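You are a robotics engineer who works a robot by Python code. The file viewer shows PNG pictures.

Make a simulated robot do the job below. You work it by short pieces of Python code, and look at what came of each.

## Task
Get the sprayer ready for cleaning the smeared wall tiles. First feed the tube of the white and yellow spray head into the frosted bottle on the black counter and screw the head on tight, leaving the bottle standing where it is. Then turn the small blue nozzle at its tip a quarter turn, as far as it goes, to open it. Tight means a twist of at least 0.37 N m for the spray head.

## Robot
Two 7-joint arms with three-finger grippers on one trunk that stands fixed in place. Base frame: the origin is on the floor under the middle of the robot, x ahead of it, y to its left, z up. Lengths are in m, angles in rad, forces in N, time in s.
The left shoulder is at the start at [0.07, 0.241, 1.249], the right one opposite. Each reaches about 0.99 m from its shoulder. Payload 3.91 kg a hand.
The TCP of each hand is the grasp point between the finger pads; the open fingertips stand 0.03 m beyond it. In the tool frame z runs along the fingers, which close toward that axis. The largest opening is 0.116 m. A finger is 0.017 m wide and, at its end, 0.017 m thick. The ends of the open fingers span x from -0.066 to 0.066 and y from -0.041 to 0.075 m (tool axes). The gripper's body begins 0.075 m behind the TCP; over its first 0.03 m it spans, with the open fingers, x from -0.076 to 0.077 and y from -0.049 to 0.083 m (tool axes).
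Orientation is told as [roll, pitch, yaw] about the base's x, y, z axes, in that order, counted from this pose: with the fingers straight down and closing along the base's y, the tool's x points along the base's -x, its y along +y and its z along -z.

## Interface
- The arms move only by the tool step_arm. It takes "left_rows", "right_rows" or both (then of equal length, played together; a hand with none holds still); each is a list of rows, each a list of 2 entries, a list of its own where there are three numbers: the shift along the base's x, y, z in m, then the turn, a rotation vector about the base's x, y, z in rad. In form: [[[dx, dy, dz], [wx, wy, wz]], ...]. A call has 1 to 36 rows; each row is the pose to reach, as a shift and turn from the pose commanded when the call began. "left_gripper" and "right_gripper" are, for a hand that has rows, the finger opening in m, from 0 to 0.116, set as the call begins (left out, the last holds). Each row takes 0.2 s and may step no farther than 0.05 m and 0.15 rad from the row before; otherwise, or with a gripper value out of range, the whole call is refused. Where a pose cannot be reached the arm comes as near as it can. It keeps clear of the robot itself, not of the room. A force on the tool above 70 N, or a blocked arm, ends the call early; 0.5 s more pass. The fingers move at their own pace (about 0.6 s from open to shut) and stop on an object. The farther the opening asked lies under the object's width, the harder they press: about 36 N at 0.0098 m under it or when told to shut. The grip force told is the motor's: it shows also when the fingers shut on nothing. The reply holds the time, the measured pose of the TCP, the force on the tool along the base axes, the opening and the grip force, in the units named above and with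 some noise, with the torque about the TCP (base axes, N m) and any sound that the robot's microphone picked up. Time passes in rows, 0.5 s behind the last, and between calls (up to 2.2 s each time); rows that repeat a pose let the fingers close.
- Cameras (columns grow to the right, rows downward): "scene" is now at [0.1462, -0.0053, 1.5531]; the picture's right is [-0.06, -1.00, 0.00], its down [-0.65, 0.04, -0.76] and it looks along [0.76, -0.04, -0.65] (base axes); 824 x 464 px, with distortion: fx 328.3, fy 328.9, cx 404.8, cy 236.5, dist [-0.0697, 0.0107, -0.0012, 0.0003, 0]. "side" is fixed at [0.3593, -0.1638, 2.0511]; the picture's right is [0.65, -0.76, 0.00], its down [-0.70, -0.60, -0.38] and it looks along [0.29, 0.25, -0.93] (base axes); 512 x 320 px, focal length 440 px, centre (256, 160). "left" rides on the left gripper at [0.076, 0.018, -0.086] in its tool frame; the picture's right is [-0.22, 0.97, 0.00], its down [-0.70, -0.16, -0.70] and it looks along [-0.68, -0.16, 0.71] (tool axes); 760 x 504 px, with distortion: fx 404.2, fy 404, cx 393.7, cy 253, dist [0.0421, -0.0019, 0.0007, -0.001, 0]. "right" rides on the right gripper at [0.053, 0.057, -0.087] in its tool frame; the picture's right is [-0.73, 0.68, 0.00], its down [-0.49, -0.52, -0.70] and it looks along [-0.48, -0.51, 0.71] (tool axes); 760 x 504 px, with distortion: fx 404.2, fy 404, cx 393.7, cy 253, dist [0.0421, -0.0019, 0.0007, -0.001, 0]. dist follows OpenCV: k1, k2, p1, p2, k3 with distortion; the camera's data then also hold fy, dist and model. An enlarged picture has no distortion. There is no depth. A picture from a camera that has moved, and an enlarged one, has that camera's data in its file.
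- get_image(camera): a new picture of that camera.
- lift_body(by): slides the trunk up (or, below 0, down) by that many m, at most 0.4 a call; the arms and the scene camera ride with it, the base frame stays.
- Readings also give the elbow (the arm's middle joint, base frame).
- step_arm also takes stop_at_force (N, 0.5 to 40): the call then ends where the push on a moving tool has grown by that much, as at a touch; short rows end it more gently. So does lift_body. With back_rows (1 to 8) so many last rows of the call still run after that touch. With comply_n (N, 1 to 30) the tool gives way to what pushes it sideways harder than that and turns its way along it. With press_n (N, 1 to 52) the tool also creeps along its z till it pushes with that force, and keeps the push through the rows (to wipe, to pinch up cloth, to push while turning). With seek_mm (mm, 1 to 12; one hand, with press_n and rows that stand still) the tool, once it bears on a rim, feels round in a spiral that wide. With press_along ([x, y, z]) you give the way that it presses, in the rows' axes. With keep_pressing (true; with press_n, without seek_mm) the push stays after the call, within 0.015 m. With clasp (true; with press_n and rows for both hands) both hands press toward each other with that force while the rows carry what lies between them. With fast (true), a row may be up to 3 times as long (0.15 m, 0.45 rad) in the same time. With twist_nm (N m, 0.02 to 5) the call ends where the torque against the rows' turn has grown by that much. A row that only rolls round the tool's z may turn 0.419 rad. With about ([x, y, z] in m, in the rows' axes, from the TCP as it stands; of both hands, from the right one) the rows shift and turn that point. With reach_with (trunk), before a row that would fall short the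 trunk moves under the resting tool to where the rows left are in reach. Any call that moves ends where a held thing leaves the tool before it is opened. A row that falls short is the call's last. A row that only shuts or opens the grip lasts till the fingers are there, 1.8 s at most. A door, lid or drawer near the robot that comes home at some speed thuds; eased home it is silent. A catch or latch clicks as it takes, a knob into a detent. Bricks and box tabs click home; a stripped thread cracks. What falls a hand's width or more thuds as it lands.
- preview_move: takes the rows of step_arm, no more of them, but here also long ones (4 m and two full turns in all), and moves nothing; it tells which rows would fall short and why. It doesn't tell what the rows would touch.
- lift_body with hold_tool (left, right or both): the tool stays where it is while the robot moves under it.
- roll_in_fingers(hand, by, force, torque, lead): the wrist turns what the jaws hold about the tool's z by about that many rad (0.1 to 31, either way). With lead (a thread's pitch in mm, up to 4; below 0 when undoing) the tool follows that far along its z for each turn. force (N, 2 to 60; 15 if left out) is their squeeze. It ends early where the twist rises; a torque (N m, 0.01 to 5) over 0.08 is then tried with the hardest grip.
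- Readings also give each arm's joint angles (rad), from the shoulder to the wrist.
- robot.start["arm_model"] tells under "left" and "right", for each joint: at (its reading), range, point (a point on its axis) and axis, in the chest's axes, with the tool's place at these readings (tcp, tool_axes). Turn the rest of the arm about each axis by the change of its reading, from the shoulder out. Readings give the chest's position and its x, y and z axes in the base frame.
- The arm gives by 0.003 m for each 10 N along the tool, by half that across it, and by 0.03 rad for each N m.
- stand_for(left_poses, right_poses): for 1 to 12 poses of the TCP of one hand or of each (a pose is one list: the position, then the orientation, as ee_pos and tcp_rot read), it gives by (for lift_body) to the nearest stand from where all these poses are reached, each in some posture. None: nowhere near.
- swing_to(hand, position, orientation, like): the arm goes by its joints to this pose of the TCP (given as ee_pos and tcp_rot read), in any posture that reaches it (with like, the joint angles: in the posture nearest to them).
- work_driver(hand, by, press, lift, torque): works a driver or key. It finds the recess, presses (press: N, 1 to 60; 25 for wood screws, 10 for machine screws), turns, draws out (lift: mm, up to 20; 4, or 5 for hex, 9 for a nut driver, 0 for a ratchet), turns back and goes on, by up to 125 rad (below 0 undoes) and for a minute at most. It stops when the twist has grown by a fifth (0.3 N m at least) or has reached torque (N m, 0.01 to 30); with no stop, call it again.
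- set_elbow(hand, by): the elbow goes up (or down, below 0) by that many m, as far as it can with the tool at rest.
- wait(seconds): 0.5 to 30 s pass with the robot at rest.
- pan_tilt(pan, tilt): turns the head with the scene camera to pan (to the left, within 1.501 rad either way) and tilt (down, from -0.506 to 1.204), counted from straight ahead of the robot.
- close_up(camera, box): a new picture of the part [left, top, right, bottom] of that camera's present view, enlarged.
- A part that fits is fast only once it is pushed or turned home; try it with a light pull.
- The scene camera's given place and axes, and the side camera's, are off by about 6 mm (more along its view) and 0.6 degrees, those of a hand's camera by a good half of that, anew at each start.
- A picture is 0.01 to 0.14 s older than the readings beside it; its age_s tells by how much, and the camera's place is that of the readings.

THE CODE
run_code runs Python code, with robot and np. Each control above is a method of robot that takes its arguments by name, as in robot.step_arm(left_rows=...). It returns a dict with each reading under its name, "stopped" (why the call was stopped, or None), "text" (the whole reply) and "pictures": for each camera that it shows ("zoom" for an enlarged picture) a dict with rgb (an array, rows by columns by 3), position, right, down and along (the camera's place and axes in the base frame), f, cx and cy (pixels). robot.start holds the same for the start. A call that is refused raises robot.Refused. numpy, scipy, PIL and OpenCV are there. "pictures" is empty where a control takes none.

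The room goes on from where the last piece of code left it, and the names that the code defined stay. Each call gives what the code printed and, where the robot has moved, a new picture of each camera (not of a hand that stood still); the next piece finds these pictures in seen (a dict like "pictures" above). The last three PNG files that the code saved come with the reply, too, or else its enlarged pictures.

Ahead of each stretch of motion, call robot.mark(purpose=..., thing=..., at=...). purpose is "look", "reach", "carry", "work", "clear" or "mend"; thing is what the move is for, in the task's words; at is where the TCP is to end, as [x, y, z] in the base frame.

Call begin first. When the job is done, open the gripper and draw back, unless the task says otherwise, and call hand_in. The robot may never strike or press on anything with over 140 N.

Request:
begin()

```text
The code runs in /workdir/runs/start0.
time: 0.0
left_ee_pos: [0.6087, 0.3631, 1.3033]
left_tcp_rot: [0.001, -0.001, -0.001]
left_force: [-0.7, 1.0, 0.4]
left_torque: [-0.03, -0.03, 0.05]
left_finger_gap: 0.1161
left_gripper_force: 0.0
left_joint angles: [2.724, -0.12, -0.447, 1.435, 0.778, -1.646, 0.065]
left_elbow: [0.2473, 0.2079, 1.5726]
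right_ee_pos: [0.4456, -0.479, 1.2385]
right_tcp_rot: [0.0, 0.002, 0.0]
right_force: [1.1, 0.4, -0.4]
right_torque: [-0.02, 0.01, -0.02]
right_finger_gap: 0.1159
right_gripper_force: 0.1
right_joint angles: [2.787, -0.23, -0.845, 1.913, 0.85, -1.403, -0.565]
right_elbow: [0.2159, -0.1803, 1.5875]
trunk travel left (down, up): [-0.786, 0.054]
chest position: [0.0044, -0.0017, 1.2484]
chest axes: [[1.0, -0.0002, -0.0035], [0.0002, 1.0, 0.0002], [0.0035, -0.0002, 1.0]]
head pan, tilt: [-0.056, 0.702]
at 0 s; pictures: scene, right, left, side
```

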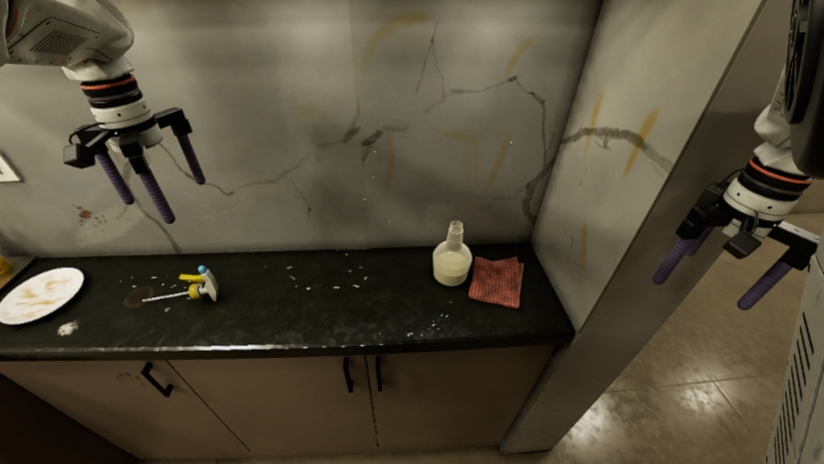

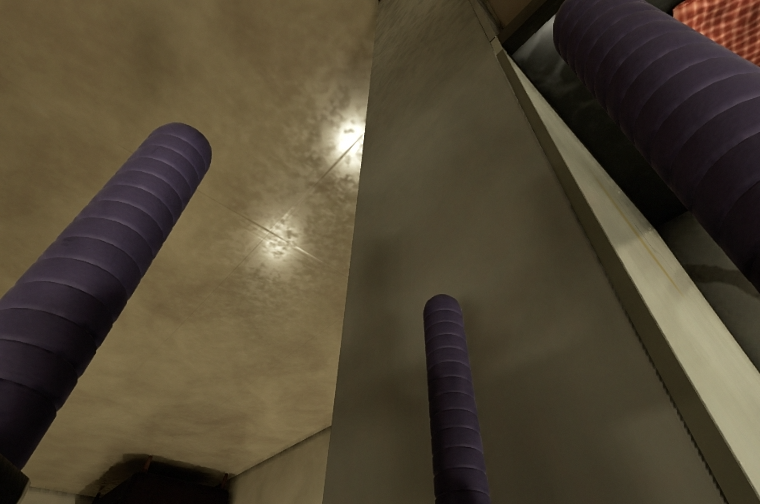

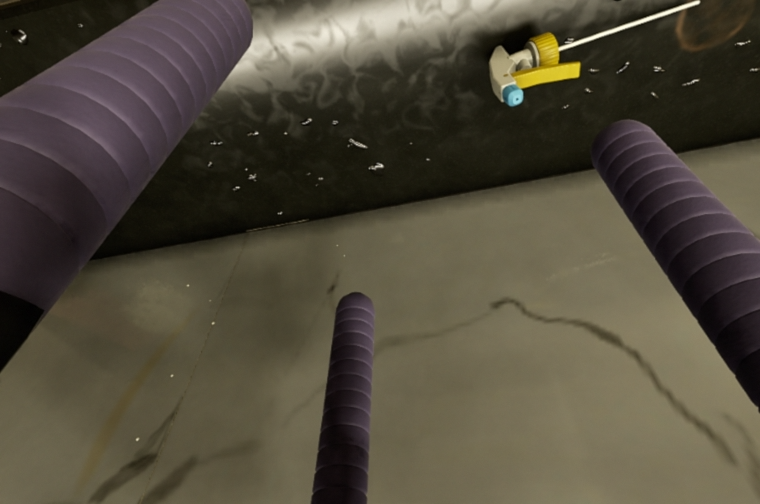

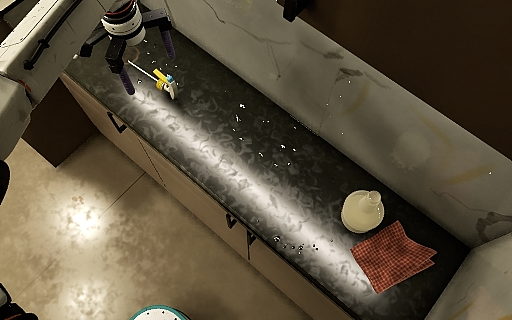

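```python
import json
print(robot.start.keys())
for k,p in robot.start['pictures'].items():
    print(k,{a:b for a,b in p.items() if a!='rgb'})
print(robot.start['arm_model'])
from PIL import Image
def sv(p,name):
    Image.fromarray(np.asarray(p['rgb']).astype(np.uint8)).save(name)
Z={}
def zoom(cam,box,name):
    r=robot.close_up(camera=cam,box=box); p=r['pictures']['zoom']; Z[name]=p; sv(p,name+'.png'); return p
p=zoom('scene',[130,245,240,325],'s_head'); print({a:b for a,b in p.items() if a!='rgb'},p['rgb'].shape)
zoom('left',[470,0,710,130],'l_head')
zoom('side',[115,45,195,110],'d_head')
```

```text
dict_keys(['stopped', 'text', 'time', 'left_ee_pos', 'left_tcp_rot', 'left_force', 'left_torque', 'left_finger_gap', 'left_gripper_force', 'left_joint angles', 'left_elbow', 'right_ee_pos', 'right_tcp_rot', 'right_force', 'right_torque', 'right_finger_gap', 'right_gripper_force', 'right_joint angles', 'right_elbow', 'trunk travel left (down, up)', 'chest position', 'chest axes', 'head pan, tilt', 'pictures', 'arm_model'])
scene {'position': array([ 0.1462, -0.0053,  1.5531]), 'right': array([-0.0552, -0.9985,  0.    ]), 'down': array([-0.6478,  0.0358, -0.761 ]), 'along': array([ 0.7598, -0.042 , -0.6488]), 'f': 328.3, 'cx': 404.8, 'cy': 236.5, 'fy': 328.9, 'dist': array([-0.0697,  0.0107, -0.0012,  0.0003,  0.    ]), 'model': 'radial', 'age_s': 0.05}
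right {'position': array([ 0.3924, -0.4221,  1.3268]), 'right': array([ 0.7326,  0.6806, -0.0012]), 'down': array([ 0.4865, -0.5225,  0.7002]), 'along': array([ 0.476 , -0.5136, -0.7139]), 'f': 404.2, 'cx': 393.7, 'cy': 253.0, 'fy': 404.0, 'dist': array([ 0.0421, -0.0019,  0.0007, -0.001 ,  0.    ]), 'model': 'radial', 'age_s': 0.018}
left {'position': array([0.5329, 0.3808, 1.3897]), 'right': array([0.2246, 0.9744, 0.0019]), 'down': array([ 0.6957, -0.1618,  0.6999]), 'along': array([ 0.6823, -0.1558, -0.7142]), 'f': 404.2, 'cx': 393.7, 'cy': 253.0, 'fy': 404.0, 'dist': array([ 0.0421, -0.0019,  0.0007, -0.001 ,  0.    ]), 'model': 'radial', 'age_s': 0.046}
side {'position': array([ 0.3593, -0.1638,  2.0511]), 'right': array([ 0.6522, -0.7581,  0.    ]), 'down': array([-0.7016, -0.6036, -0.3788]), 'along': array([ 0.2871,  0.247 , -0.9255]), 'f': 439.6, 'cx': 256.0, 'cy': 160.0, 'age_s': 0.081}
{'left': {'at': [2.72463, -0.12078, -0.44646, 1.43431, 0.77877, -1.64515, 0.06458], 'range': [[-1.15192, 2.96706], [-0.40143, 2.56563], [-2.56563, 2.56563], [0.03491, 2.51327], [-2.86234, 2.86234], [-2.86234, 2.86234], [-3.00197, 3.00197]], 'point': [[0.0656, 0.1653, 0.0006], [0.0656, 0.2412, 0.0006], [0.1099, 0.2279, 0.1015], [0.2408, 0.2106, 0.3268], [0.3613, 0.2558, 0.334], [0.5981, 0.364, 0.2841], [0.5985, 0.364, 0.2291]], 'axis': [[0.0, -1.0, 0.0002], [-0.9157, 0.0001, 0.4018], [-0.3988, 0.1203, -0.9091], [-0.3518, 0.8954, 0.2728], [-0.8932, -0.4083, 0.1882], [-0.0597, -0.8641, 0.4998], [-0.007, 0.0001, 1.0]], 'slides': [False, False, False, False, False, False, False], 'tcp': [0.5997, 0.364, 0.0591], 'tool_axes': [[-1.0, 0.0004, -0.007], [0.0004, 1.0, -0.0001], [0.007, -0.0001, -1.0]]}, 'right': {'at': [2.78729, -0.22951, -0.84544, 1.91323, 0.84963, -1.40412, -0.56584], 'range':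 [[-1.15192, 2.96706], [-0.40143, 2.56563], [-2.56563, 2.56563], [0.03491, 2.51327], [-2.86234, 2.86234], [-2.86234, 2.86234], [-3.00197, 3.00197]], 'point': [[0.0656, -0.1649, 0.0006], [0.0656, -0.2408, 0.0006], [0.1028, -0.2155, 0.1022], [0.2116, -0.1802, 0.3369], [0.2954, -0.2763, 0.3179], [0.4358, -0.4786, 0.2195], [0.4361, -0.4786, 0.1645]], 'axis': [[0.0, -1.0, 0.0002], [0.9391, -0.0001, -0.3437], [0.3346, 0.2277, 0.9144], [0.6508, 0.6459, -0.399], [0.5295, -0.7628, -0.3711], [-0.4611, -0.7312, -0.5028], [0.0062, -0.0003, -1.0]], 'slides': [False, False, False, False, False, False, False], 'tcp': [0.4372, -0.4786, -0.0055], 'tool_axes': [[-1.0, -0.0001, -0.0062], [-0.0001, 1.0, -0.0003], [0.0062, -0.0003, -1.0]]}}
{'position': array([ 0.1462, -0.0053,  1.5531]), 'right': array([-0.0552, -0.9985,  0.    ]), 'down': array([-0.6478,  0.0358, -0.761 ]), 'along': array([ 0.7598, -0.042 , -0.6488]), 'f': 1777.7, 'cx': 1652.8, 'cy': -47.4, 'age_s': 0.05} (460, 824, 3)
at 0 s; pictures: s_head.png, l_head.png, d_head.png
```

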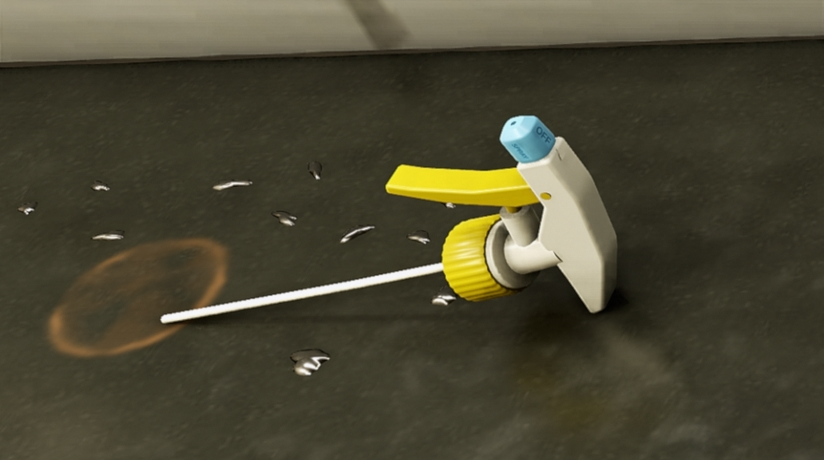

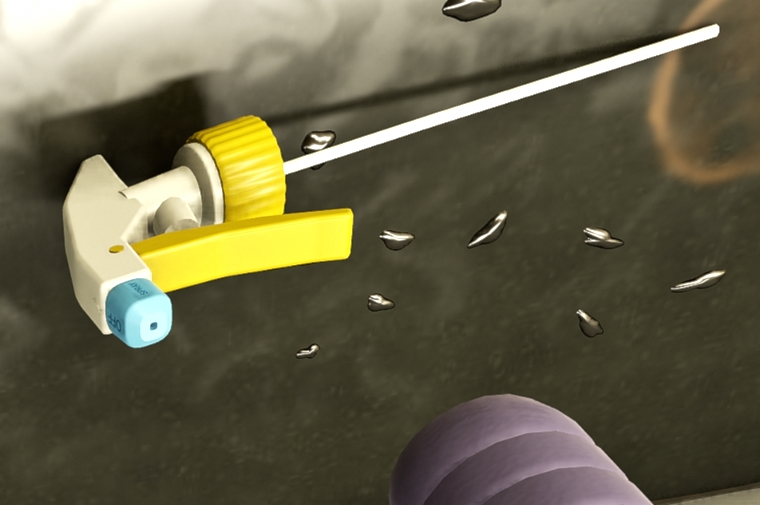

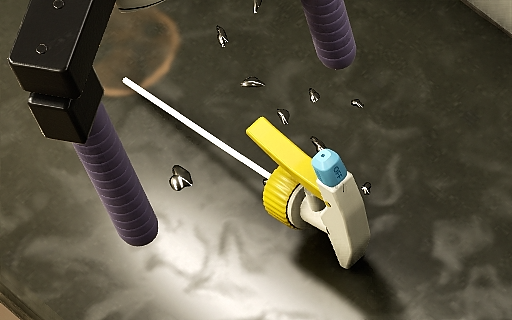

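```python
zoom('scene',[415,210,495,295],'s_bot')
zoom('side',[330,180,400,240],'d_bot')
zoom('left',[480,25,590,115],'l_head2')
```

```text
at 0 s; pictures: s_bot.png, d_bot.png, l_head2.png
```

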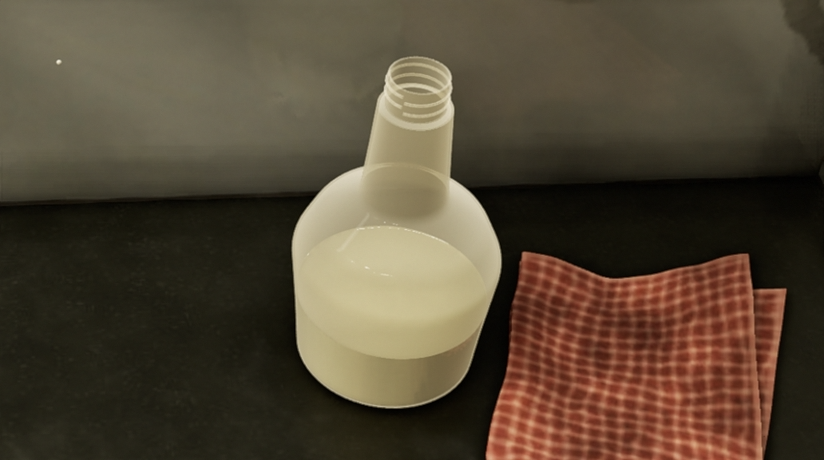

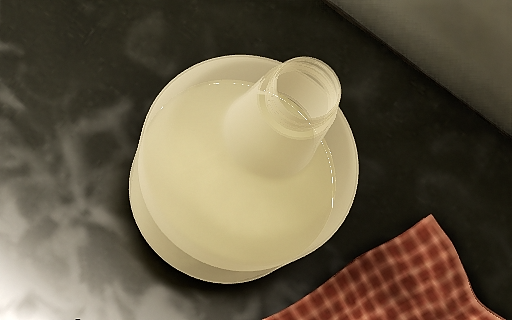

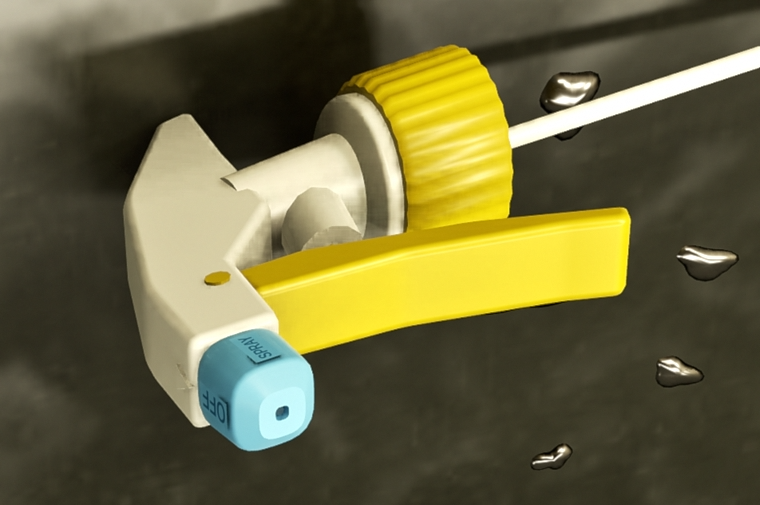

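```python
zoom('scene',[172,258,228,308],'s_head2')
zoom('side',[145,62,190,104],'d_head2')
zoom('scene',[40,50,240,240],'s_lhand')
```

```text
at 0 s; pictures: s_head2.png, d_head2.png, s_lhand.png
```

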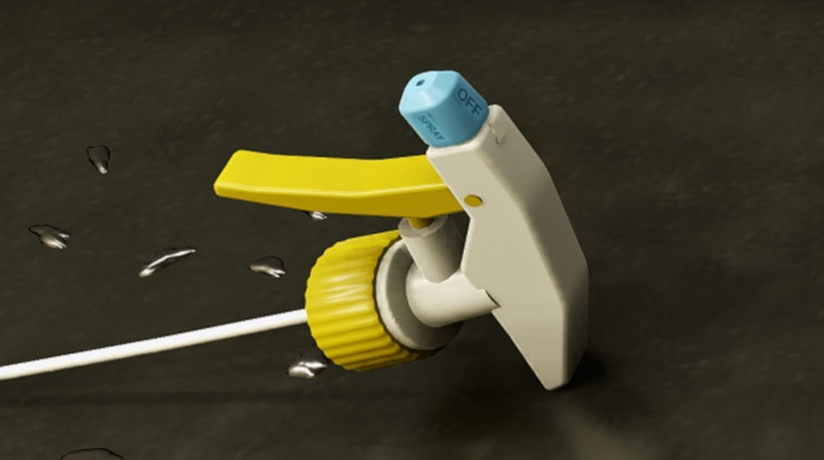

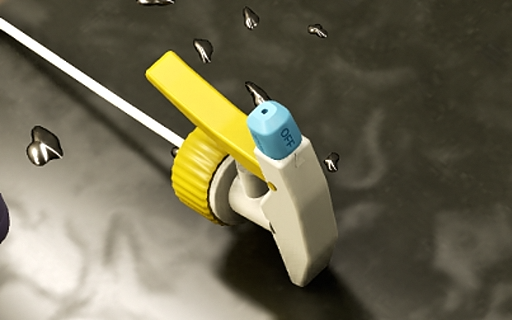

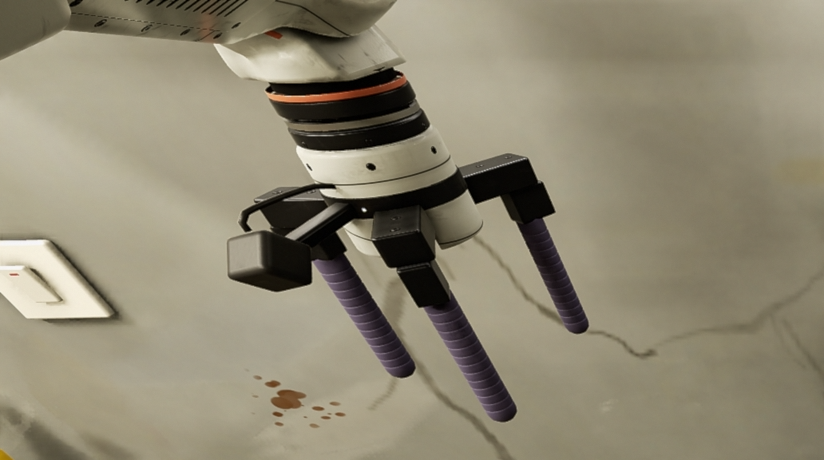

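```python
import cv2
np.set_printoptions(precision=4,suppress=True,linewidth=150)
def ray(p,uv):
    u,v=uv
    if 'dist' in p:
        K=np.array([[p['f'],0,p['cx']],[0,p['fy'],p['cy']],[0,0,1]])
        x,y=cv2.undistortPoints(np.array([[[u,v]]],float),K,np.array(p['dist'],float))[0,0]
    else:
        x,y=(u-p['cx'])/p['f'],(v-p['cy'])/p['f']
    d=np.array(p['along'])+x*np.array(p['right'])+y*np.array(p['down'])
    return np.array(p['position']),d/np.linalg.norm(d)
def proj(p,X):
    X=np.atleast_2d(X)-np.array(p['position'])
    c=np.stack([X@p['right'],X@p['down'],X@p['along']],1)
    if 'dist' in p:
        K=np.array([[p['f'],0,p['cx']],[0,p['fy'],p['cy']],[0,0,1]])
        return cv2.projectPoints(c,np.zeros(3),np.zeros(3),K,np.array(p['dist'],float))[0][:,0]
    return np.stack([p['cx']+p['f']*c[:,0]/c[:,2],p['cy']+p['f']*c[:,1]/c[:,2]],1)
def tri(obs):
    A=np.zeros((3,3));b=np.zeros(3);R=[]
    for n,uv in obs:
        o,d=ray(Z[n] if isinstance(n,str) else n,uv);M=np.eye(3)-np.outer(d,d);A+=M;b+=M@o;R.append((o,M))
    X=np.linalg.solve(A,b)
    return X,[np.round(1000*M@(X-o),1) for o,M in R]
def onz(n,uv,z):
    o,d=ray(Z[n] if isinstance(n,str) else n,uv);return o+d*(z-o[2])/d[2]
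P={}
for name,obs in dict(
 tip=[('s_head',(163,319)),('l_head',(718,30)),('d_head',(124,80))],
 noz=[('s_head2',(420,82)),('l_head2',(282,412)),('d_head2',(264,111))],
 pin=[('s_head2',(473,201)),('l_head2',(217,278)),('d_head2',(272,186))],
 trigN=[('s_head2',(215,186)),('l_head2',(628,213)),('d_head2',(146,72))],
 trigF=[('s_head2',(238,151)),('l_head2',(624,293)),('d_head2',(170,51))],
 tailN=[('s_head2',(551,389)),('l_head2',(182,116)),('d_head2',(298,286))],
 mouth=[('s_bot',(419,76)),('d_bot',(308,88))],
).items():
    X,e=tri(obs);P[name]=X;print(name,X,e)
    if len(obs)==3:
        print('    s+l',tri(obs[:2])[0],'s+d',tri([obs[0],obs[2]])[0],'l+d',tri(obs[1:])[0])
```

```text
tip [0.7257 0.6866 0.8613] [array([0.5, 1.3, 1.8]), array([-5.9,  1.6, -1.3]), array([ 5.4, -2.9, -0.5])]
    s+l [0.7361 0.6953 0.8476] s+d [0.7201 0.6834 0.8654] l+d [0.7035 0.6446 0.9283]
noz [0.7218 0.465  0.9944] [array([3.5, 0.8, 4.3]), array([-6.9,  3.7, -2.7]), array([ 3.4, -4.6, -1.6])]
    s+l [0.7304 0.4672 0.9837] s+d [0.7221 0.4712 0.9868] l+d [0.7117 0.4543 1.0245]
pin [0.7129 0.4621 0.9559] [array([3.6, 0.6, 3.8]), array([-6.7,  4. , -2.2]), array([ 3. , -4.6, -1.7])]
    s+l [0.72   0.4635 0.9462] s+d [0.7134 0.4686 0.948 ] l+d [0.7041 0.452  0.9859]
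trigN [0.7173 0.5331 0.9592] [array([2.2, 1.2, 3.1]), array([-6.1,  3.2, -1.6]), array([ 3.9, -4.3, -1.5])]
    s+l [0.7261 0.537  0.9479] s+d [0.7157 0.5367 0.9557] l+d [0.7044 0.516  0.997 ]
trigF [0.7305 0.533  0.9596] [array([2.4, 1.2, 3.5]), array([-7. ,  3. , -2.3]), array([ 4.6, -4.2, -1.2])]
    s+l [0.7415 0.5383 0.9463] s+d [0.7281 0.536  0.9564] l+d [0.7166 0.5154 0.9984]
tailN [0.7135 0.4711 0.8723] [array([ 3.8, -0.7,  2.7]), array([-6.8,  3.9, -1.8]), array([ 2.9, -3.3, -0.9])]
    s+l [0.7192 0.4724 0.8642] s+d [0.7131 0.4766 0.8655] l+d [0.7073 0.4622 0.8982]
mouth [ 0.7871 -0.1718  1.0406] [array([-0.1, -0.3, -0. ]), array([0.1, 0.3, 0. ])]
at 0 s; pictures: none, as the robot has not moved
```

```python
zoom('side',[256,0,512,160],'d_cab')
zoom('scene',[400,0,824,240],'s_tr')
zoom('scene',[400,200,824,464],'s_br')
```

```text
at 0 s; pictures: d_cab.png, s_tr.png, s_br.png
```

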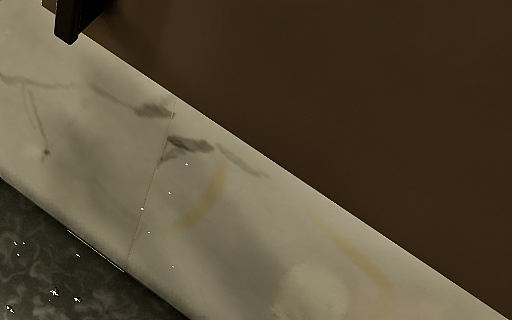

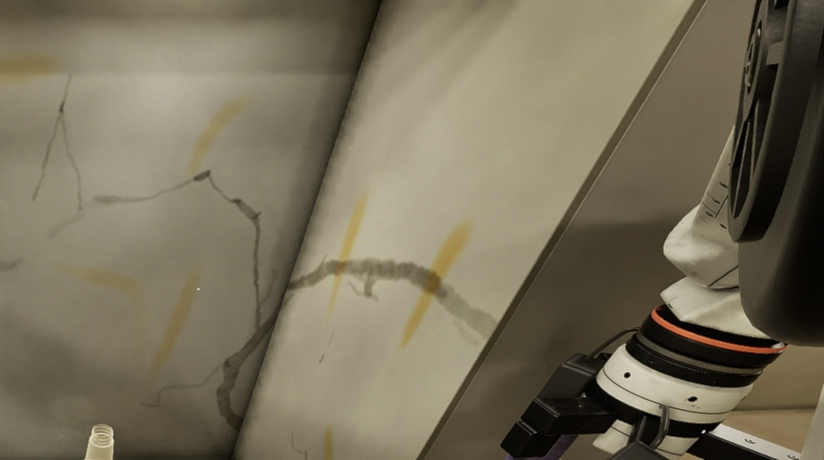

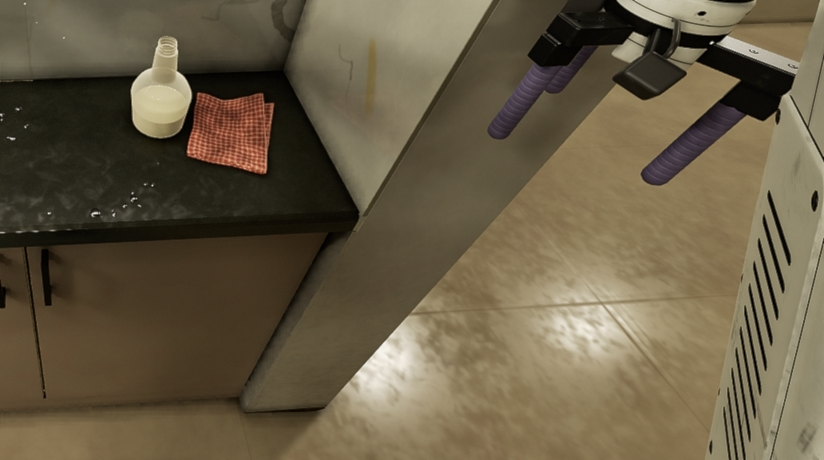

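```python
S0=robot.start['pictures']
for k in S0: Z[k+'0']=S0[k]
zc=0.856
for uv in [(40,257),(300,251),(530,243),(574,335),(300,348),(20,350)]:
    print(uv,onz('scene0',uv,zc))
for uv in [(471,249),(300,122),(400,318),(100,108)]:
    print('side',uv,onz('side0',uv,zc))
print('wall foot',onz('s_br',(243,410),0),onz('s_br',(325,407),0))
# cabinet lower edge
for uv in [(80,34),(508,319)]:
    for z in (1.45,1.5,1.55,1.6,1.7): print('cab',uv,onz('d_cab',uv,z))
p=Z['s_bot'];M=P['mouth'];dist=(M-p['position'])@p['along'];print(p['f'],dist)
from PIL import ImageDraw
def overlay(n,curves,out,pts=(),scale=1):
    p=Z[n] if isinstance(n,str) else n
    im=Image.fromarray(np.asarray(p['rgb']).astype(np.uint8))
    if scale!=1: im=im.resize((int(im.width*scale),int(im.height*scale)),Image.LANCZOS)
    d=ImageDraw.Draw(im)
    for c in curves:
        uv=(proj(p,c)+0.5)*scale-0.5;d.line([tuple(x) for x in uv],fill=(255,0,0),width=1)
    for X in pts:
        u,v=(proj(p,X)[0]+0.5)*scale-0.5;d.ellipse([u-2,v-2,u+2,v+2],outline=(0,255,0))
    im.save(out)
def circ(c,r,ax=(0,0,1)):
    ax=np.array(ax,float);ax/=np.linalg.norm(ax);a=np.cross(ax,[1,0,0] if abs(ax[0])<.9 else [0,1,0]);a/=np.linalg.norm(a);b=np.cross(ax,a)
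    t=np.linspace(0,2*np.pi,60)[:,None];return np.array(c)+r*(np.cos(t)*a+np.sin(t)*b)
prof=[(1.0406,0.013),(1.024,0.015),(0.975,0.019),(0.935,0.048),(0.86,0.048)]
cs=[circ([M[0],M[1],z],r) for z,r in prof]
overlay('s_bot',cs,'o1.png',scale=1.5);overlay('d_bot',cs,'o2.png',scale=2)
```

```text
(40, 257) [0.9223 1.1539 0.856 ]
(300, 251) [0.9107 0.2814 0.856 ]
(530, 243) [ 0.9077 -0.4523  0.856 ]
(574, 335) [ 0.5657 -0.4464  0.856 ]
(300, 348) [0.5703 0.2199 0.856 ]
(20, 350) [0.5786 0.9309 0.856 ]
side (471, 249) [ 0.9127 -0.4571  0.856 ]
side (300, 122) [0.9122 0.1351 0.856 ]
side (400, 318) [ 0.6391 -0.4095  0.856 ]
side (100, 108) [0.5474 0.6333 0.856 ]
wall foot [ 0.5443 -0.4337  0.    ] [ 0.5391 -0.6496  0.    ]
cab (80, 34) [0.7899 0.1167 1.45  ]
cab (80, 34) [0.7541 0.0934 1.5   ]
cab (80, 34) [0.7182 0.07   1.55  ]
cab (80, 34) [0.6824 0.0467 1.6   ]
cab (80, 34) [0.6108 0.     1.7   ]
cab (508, 319) [ 0.7912 -0.2875  1.45  ]
cab (508, 319) [ 0.7553 -0.2772  1.5   ]
cab (508, 319) [ 0.7194 -0.2669  1.55  ]
cab (508, 319) [ 0.6835 -0.2566  1.6   ]
cab (508, 319) [ 0.6116 -0.236   1.7   ]
1766.3 0.8264643962123353
at 0 s; pictures: o1.png, o2.png
```

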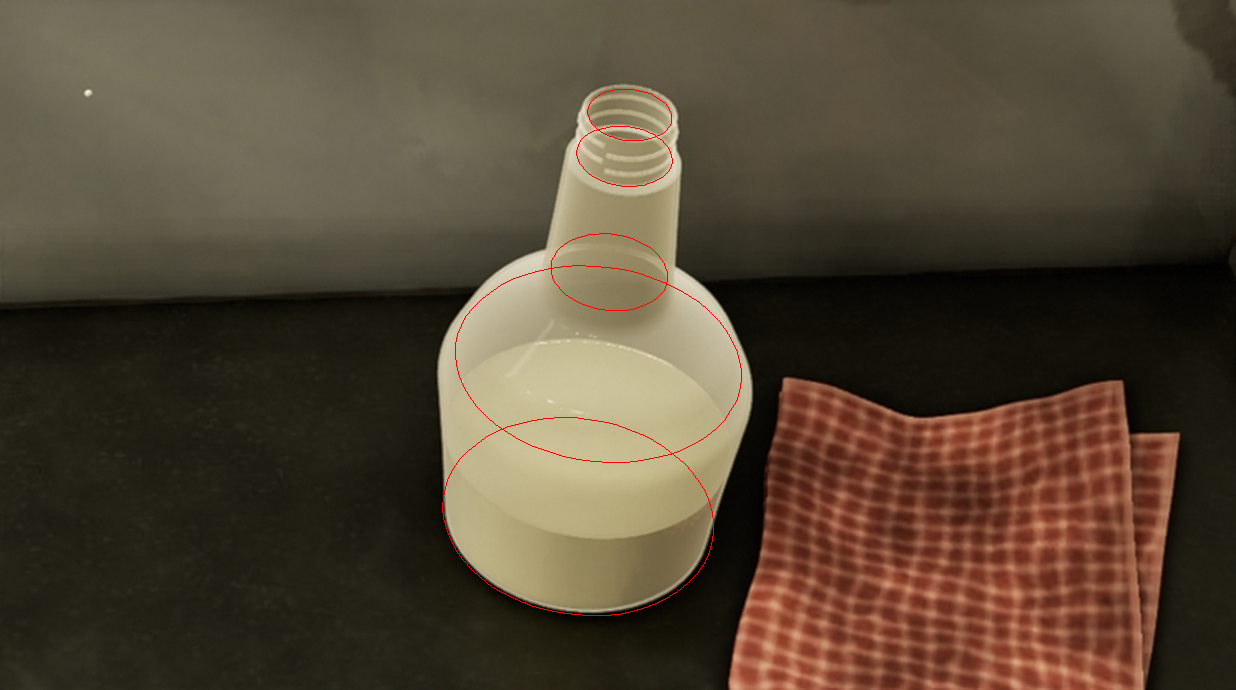

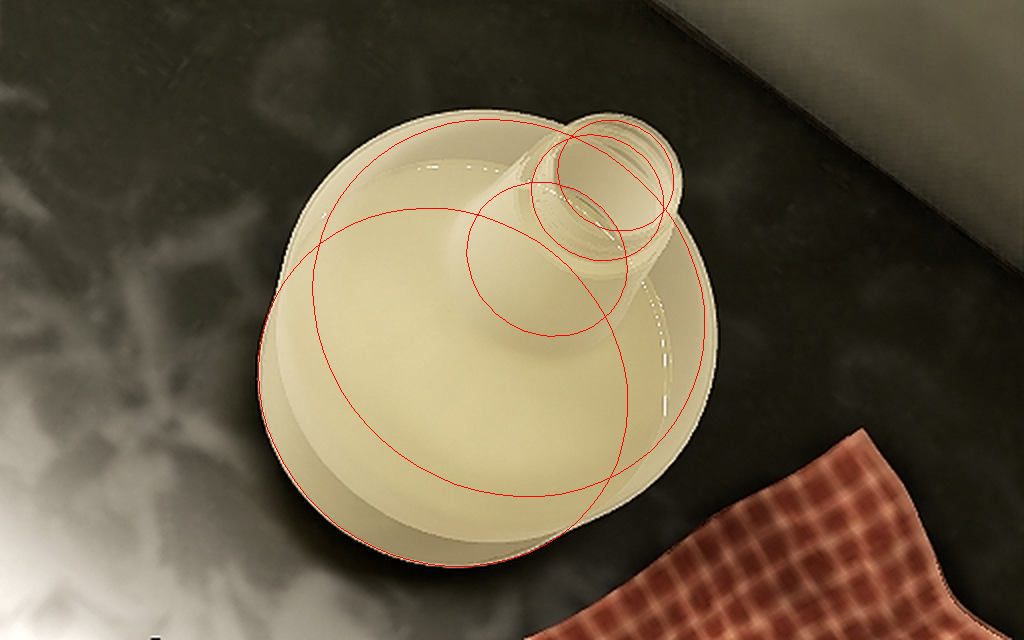

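```python
zoom('scene',[90,130,215,230],'s_lf')
zoom('scene',[645,225,800,320],'s_rf')
zoom('side',[105,20,190,100],'d_lf')
def pmask(p):
    rgb=np.asarray(p['rgb']).astype(np.float32)
    rgb=cv2.GaussianBlur(rgb,(0,0),0.8)
    s=rgb.sum(2)+20
    return (rgb[...,2]-rgb[...,1])/s
ims=[]
for n in ['s_lf','s_rf','d_lf','left0','right0']:
    m=pmask(Z[n]); im=np.asarray(Z[n]['rgb']).astype(np.uint8).copy()
    mm=(m>0.0).astype(np.uint8); mm=cv2.morphologyEx(mm,cv2.MORPH_OPEN,np.ones((5,5),np.uint8))
    cs,_=cv2.findContours(mm,cv2.RETR_EXTERNAL,cv2.CHAIN_APPROX_NONE)
    cv2.drawContours(im,[c for c in cs if len(c)>80],-1,(0,255,0),1)
    c=np.zeros((505,824,3),np.uint8);c[:im.shape[0],:im.shape[1]]=im;ims.append(c)
ims.append(ims[0]*0)
Image.fromarray(np.vstack([np.hstack(ims[i:i+2]) for i in (0,2,4)])).save('o1.png')
```

```text
at 0 s; pictures: s_rf.png, d_lf.png, o1.png
```

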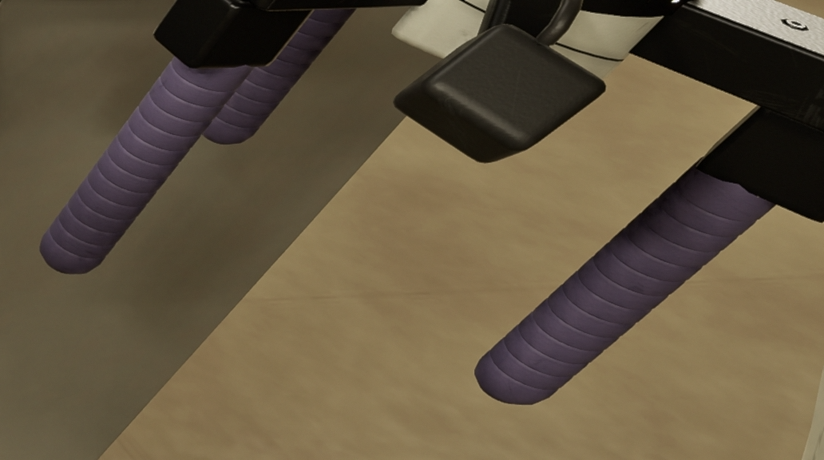

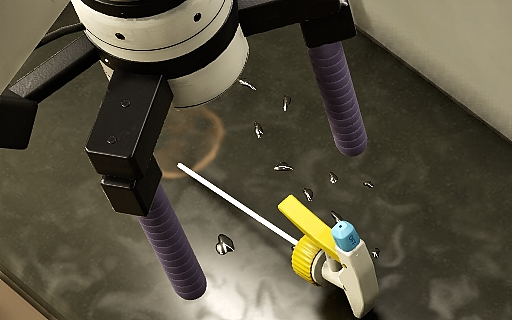

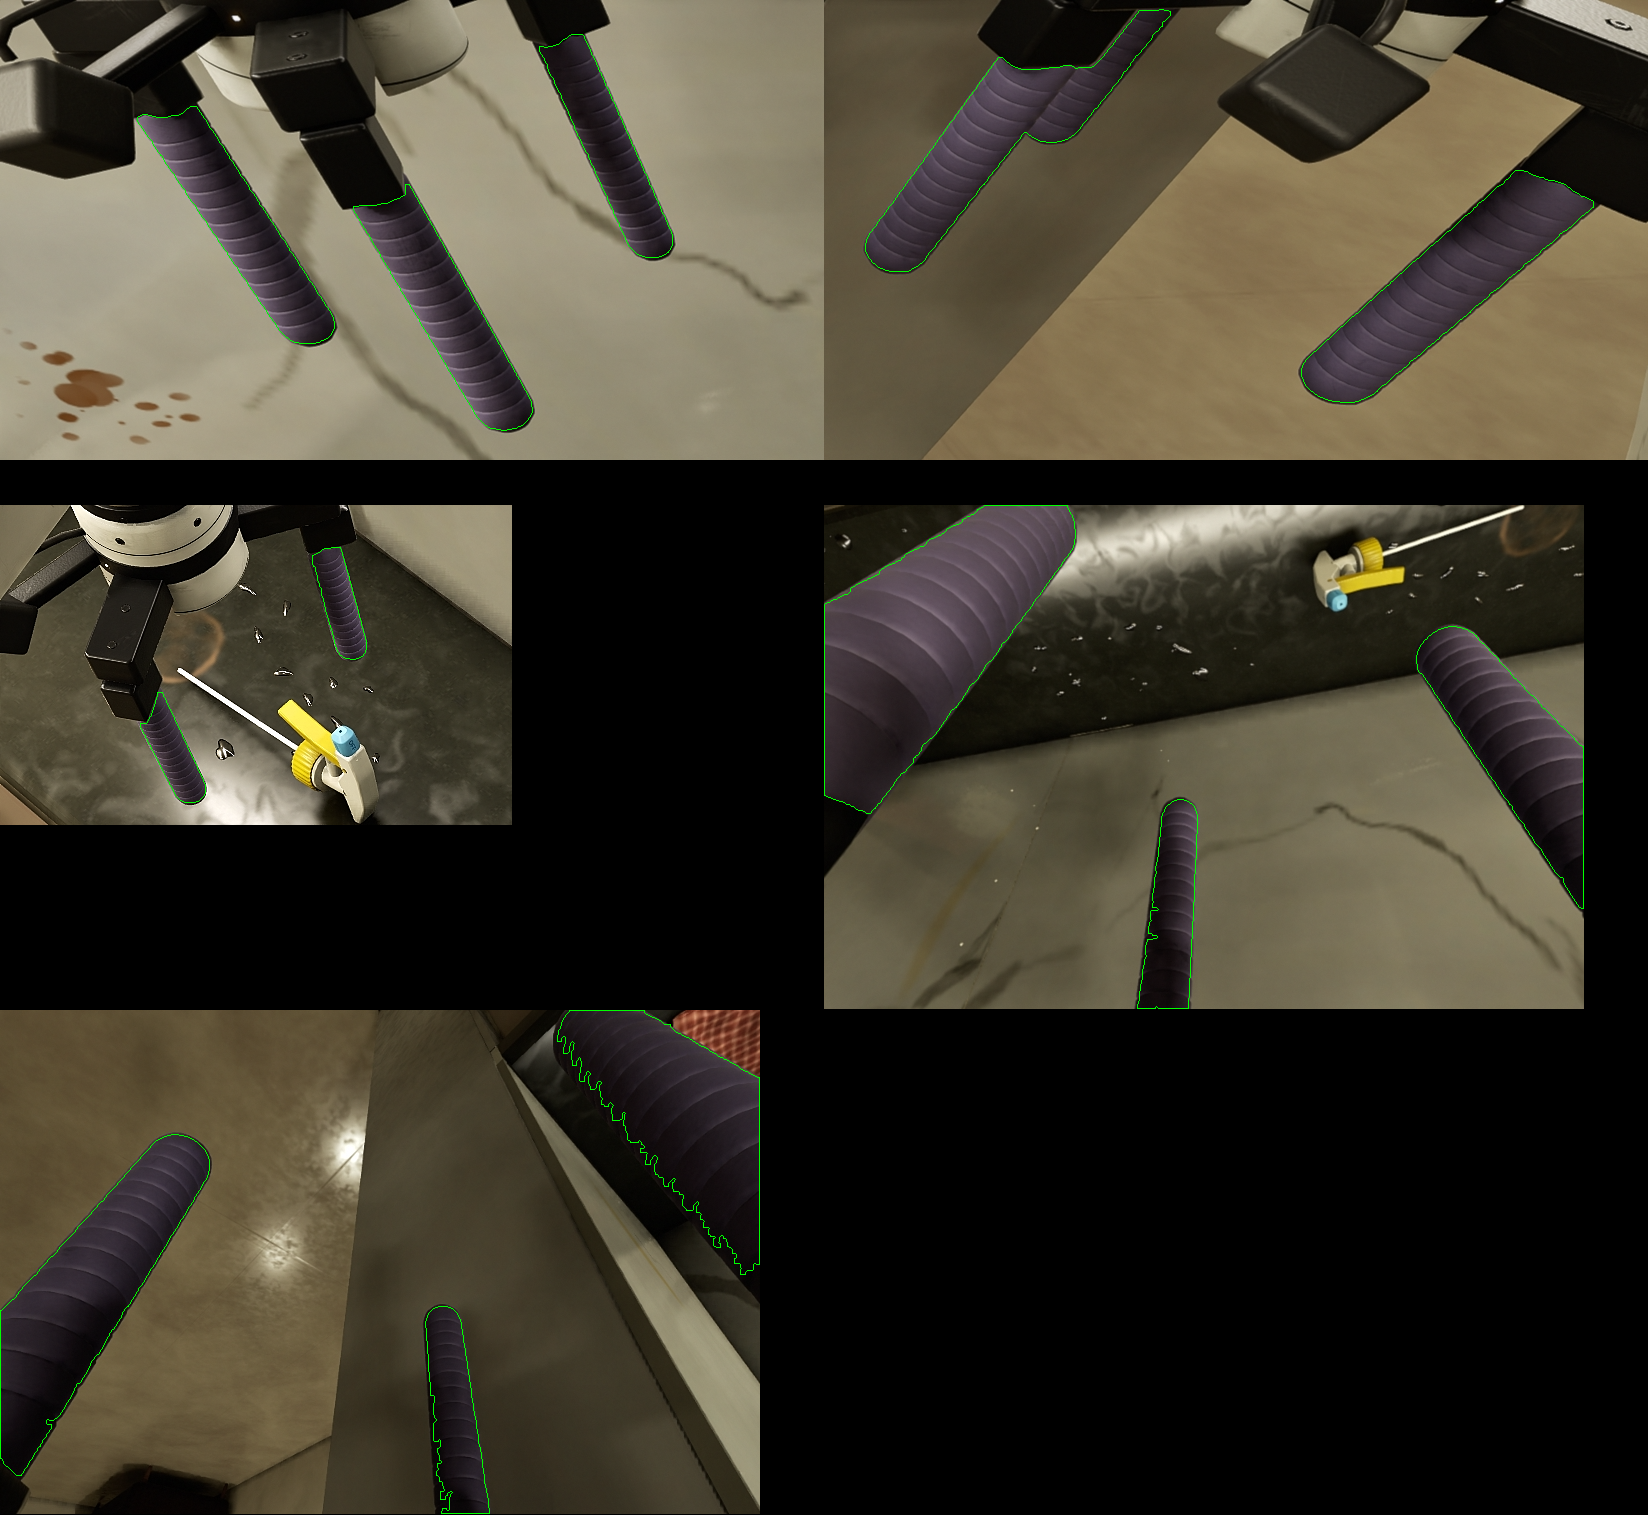

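```python
zoom('scene',[275,245,380,300],'s_dr')
zoom('left',[195,95,440,235],'l_dr')
zoom('side',[225,95,310,190],'d_dr')
```

```text
at 0 s; pictures: s_dr.png, l_dr.png, d_dr.png
```

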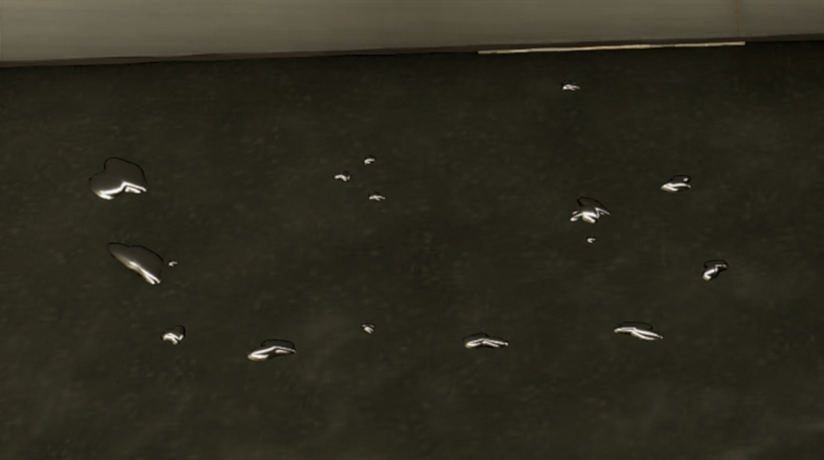

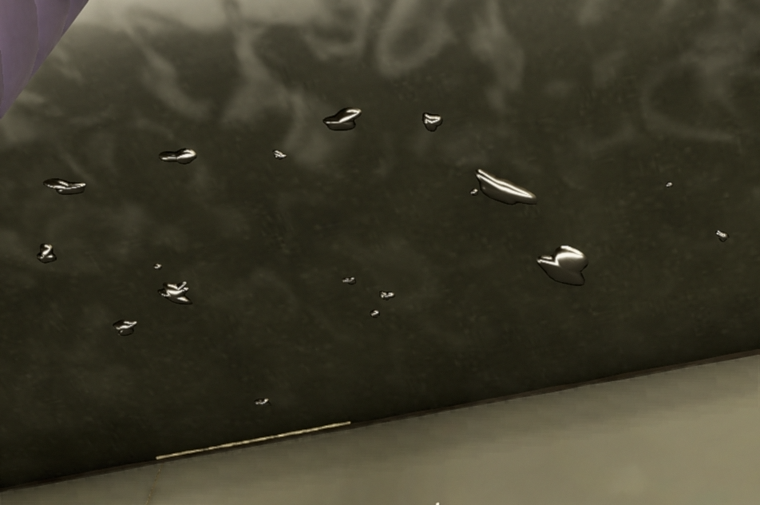

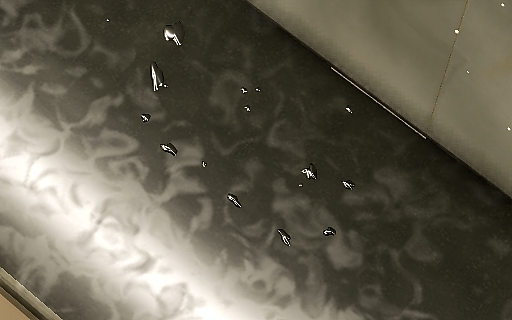

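```python
from scipy.spatial.transform import Rotation as Rot
from scipy.optimize import least_squares
R0=np.diag([-1.,1,-1])
def Rtool(rpy): return Rot.from_euler('xyz',rpy).as_matrix()@R0
def rpy_of(R): return Rot.from_matrix(R@R0.T).as_euler('xyz')
def pose(r,h): return np.array(r[h+'_ee_pos']),Rtool(r[h+'_tcp_rot'])
CAMS=['scene','side','left','right']
def camof(n):
    return {'s':'scene','d':'side','l':'left','r':'right'}[n[0]] if n[1]=='_' else n[:-1]
COR={c:np.zeros(6) for c in CAMS}
def cor(p,c):
    B=np.stack([p['right'],p['down'],p['along']],1).astype(float)
    U,_,Vt=np.linalg.svd(B);B=U@Vt
    B2=B@Rot.from_rotvec(c[:3]).as_matrix()
    q=dict(p);q['position']=np.array(p['position'])+B@c[3:];q['right'],q['down'],q['along']=B2.T
    return q
def C(n,cs=None): return cor(Z[n],(cs or COR)[camof(n)])
def rays(p,uv):
    uv=np.asarray(uv,float).reshape(-1,2)
    if 'dist' in p:
        K=np.array([[p['f'],0,p['cx']],[0,p['fy'],p['cy']],[0,0,1]])
        xy=cv2.undistortPoints(uv[:,None],K,np.array(p['dist'],float))[:,0]
    else: xy=(uv-[p['cx'],p['cy']])/p['f']
    d=p['along']+xy[:,:1]*p['right']+xy[:,1:]*p['down'];return np.array(p['position']),d/np.linalg.norm(d,axis=1)[:,None]
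def fcent(gap):
    r=gap/2+0.0085;return [r*np.array([np.cos(a),np.sin(a),0]) for a in np.radians([90,210,330])]
def fres(p,uv,tp,gap,rad,ztip):
    o,d=rays(p,uv);t,R=tp;o=R.T@(o-t);d=d@R
    out=[];zs=[];dd=[]
    for c in fcent(gap):
        w=c-o;s=(d[:,:2]@w[:2])/(d[:,:2]**2).sum(1);z=o[2]+s*d[:,2]
        zc_=np.minimum(z,ztip);q=np.c_[np.tile(c[:2],(len(d),1)),zc_]-o
        out.append(np.linalg.norm(np.cross(q,d),axis=1)-rad);zs.append(z);dd.append(np.linalg.norm(q,axis=1))
    out=np.array(out);k=np.argmin(out,0);i=np.arange(len(d));return out[k,i],np.array(zs)[k,i],k
def fcont(n):
    p=Z[n];m=pmask(p);mm=(m>0.0).astype(np.uint8); mm=cv2.morphologyEx(mm,cv2.MORPH_OPEN,np.ones((5,5),np.uint8))
    mm=cv2.dilate(mm,cv2.getStructuringElement(cv2.MORPH_ELLIPSE,(3,3)))
    cs,_=cv2.findContours(mm,cv2.RETR_EXTERNAL,cv2.CHAIN_APPROX_NONE)
    uv=np.vstack([c[:,0] for c in cs if len(c)>80]).astype(float);h,w=mm.shape
    return uv[(uv[:,0]>2)&(uv[:,1]>2)&(uv[:,0]<w-3)&(uv[:,1]<h-3)]
FO=[]
def addF(n,r,h,filt=None,tol=0.009):
    uv=fcont(n)
    if filt is not None: uv=uv[filt(uv)]
    tp=pose(r,h);gap=r[h+'_finger_gap']
    e,z,k=fres(C(n),uv,tp,gap,0.0085,0.0215)
    uv=uv[(np.abs(e)<tol)&(z>-0.035)];uv=uv[::max(1,len(uv)//150)]
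    FO.append((n,uv,tp,gap));return len(uv)
st=robot.start
print(addF('s_lf',st,'left'),addF('s_rf',st,'right'),addF('d_lf',st,'left',lambda uv:~((uv[:,0]>300)&(uv[:,1]>200))),addF('left0',st,'left'),addF('right0',st,'right',lambda uv:~((uv[:,0]>540)&(uv[:,1]>(uv[:,0]-600)*0.6))))
TP={'tip':[('s_head',(163,319)),('l_head',(718,30)),('d_head',(124,80))],
 'noz':[('s_head2',(420,82)),('l_head2',(282,412)),('d_head2',(264,111))],
 'pin':[('s_head2',(473,201)),('l_head2',(217,278)),('d_head2',(272,186))],
 'mouth':[('s_bot',(419,76)),('d_bot',(308,88))],
 'cloth':[('s_bot',(523,252)),('d_bot',(431,213))],
 'a':[('s_dr',(479,52)),('l_dr',(350,423)),('d_dr',(332,68))],
 'b':[('s_dr',(745,43)),('l_dr',(156,458)),('d_dr',(426,138))],
 'c1':[('s_dr',(369,160)),('l_dr',(375,313)),('d_dr',(258,89))],
 'c2':[('s_dr',(591,239)),('l_dr',(157,266)),('d_dr',(301,185))],
 'c3':[('s_dr',(368,327)),('l_dr',(279,154)),('d_dr',(204,163))],
 'c4':[('s_dr',(173,263)),('l_dr',(474,192)),('d_dr',(166,85))],
}
def solve(verbose=True):
    keys=list(TP);X0=[tri([(C(n),uv) for n,uv in TP[k]])[0] for k in keys]
    def unpack(x): return {c:x[6*i:6*i+6] for i,c in enumerate(CAMS)},x[24],x[25],x[26],x[27:].reshape(-1,3)
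    def res(x,show=False):
        cs,rad,zt,zc_,X=unpack(x);r=[]
        for c in CAMS:
            k=1 if c in('scene','side') else 0.55
            r.append(cs[c]/(k*np.array([.007,.007,.007,.004,.004,.007])))
        r.append([(rad-0.0085)/0.001,(zt-0.0215)/0.002])
        for n,uv,tp,gap in FO:
            e,_,_=fres(C(n,cs),uv,tp,gap,rad,zt)
            if show: print(n,'rms mm',np.round(1000*np.sqrt(np.mean(e**2)),2))
            e=np.sign(e)*np.sqrt(2*(np.sqrt(1+(e/0.0005)**2)-1))*0.0005
            r.append(e/0.0004/np.sqrt(len(e)/8))
        for k,Xk in zip(keys,X):
            ee=[]
            for n,uv in TP[k]:
                o,d=rays(C(n,cs),uv);e=np.cross(Xk-o,d[0]);r.append(e/0.0006);ee.append(np.linalg.norm(e))
            if k[0]=='c' and k[1].isdigit(): r.append([(Xk[2]-zc_-0.0005)/0.0005])
            if show: print(k,Xk,np.round(np.array(ee)*1000,1))
        return np.concatenate(r)
    x0=np.r_[np.concatenate([COR[c] for c in CAMS]),0.0085,0.0215,0.86,np.ravel(X0)]
    s=least_squares(res,x0,x_scale=0.001)
    cs,rad,zt,zc_,X=unpack(s.x);COR.update({c:cs[c].copy() for c in CAMS})
    sd=np.sqrt(np.diag(np.linalg.inv(s.jac.T@s.jac)))
    if verbose:
        res(s.x,True)
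        for i,c in enumerate(CAMS): print(c,cs[c],sd[6*i:6*i+6])
        print('rad',rad,'ztip',zt,'counter',zc_,sd[26],'sd pts',sd[27:].reshape(-1,3)[:4])
    P.update(dict(zip(keys,X)));P['zc']=zc_
solve()
```

```text
159 170 176 172 160
s_lf rms mm 0.18
s_rf rms mm 2.55
d_lf rms mm 0.28
left0 rms mm 0.3
right0 rms mm 0.37
tip [0.7135 0.6576 0.9027] [0.  0.3 0.2]
noz [0.715  0.4529 1.02  ] [0. 0. 0.]
pin [0.7069 0.4501 0.9822] [0.1 0.1 0.1]
mouth [ 0.7757 -0.1734  1.0786] [0.1 0.1]
cloth [ 0.8344 -0.2591  0.9097] [0.1 0.1]
a [0.8958 0.1587 0.9016] [0.4 0.3 0.6]
b [0.8951 0.0543 0.9024] [0.1 0.1 0.1]
c1 [0.8372 0.194  0.9013] [0.  0.2 0.2]
c2 [0.7913 0.1077 0.9013] [0.1 0.1 0. ]
c3 [0.7529 0.1829 0.9013] [0.3 0.3 0.4]
c4 [0.7878 0.2571 0.9012] [0.2 0.  0.2]
scene [ 0.0172  0.0044 -0.0022  0.0017 -0.0079 -0.0148] [0.0026 0.0014 0.0011 0.0012 0.0018 0.001 ]
side [ 0.0032  0.0042 -0.0015 -0.0001  0.0014  0.0016] [0.0023 0.0021 0.0021 0.0021 0.0023 0.002 ]
left [ 0.0028 -0.0001 -0.002  -0.0035  0.      0.0003] [0.0023 0.0023 0.0021 0.0004 0.001  0.0011]
right [ 0.0014 -0.0008  0.0004 -0.0013 -0.0022  0.002 ] [0.0036 0.0036 0.0034 0.0006 0.0011 0.0011]
rad 0.008137407448436664 ztip 0.021858098192778747 counter 0.9007610032340159 0.002337300872102204 sd pts [[0.002  0.0028 0.0039]
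 [0.0013 0.0012 0.0025]
 [0.0013 0.0012 0.0026]
 [0.0021 0.0008 0.0025]]
at 0 s; pictures: none, as the robot has not moved
```

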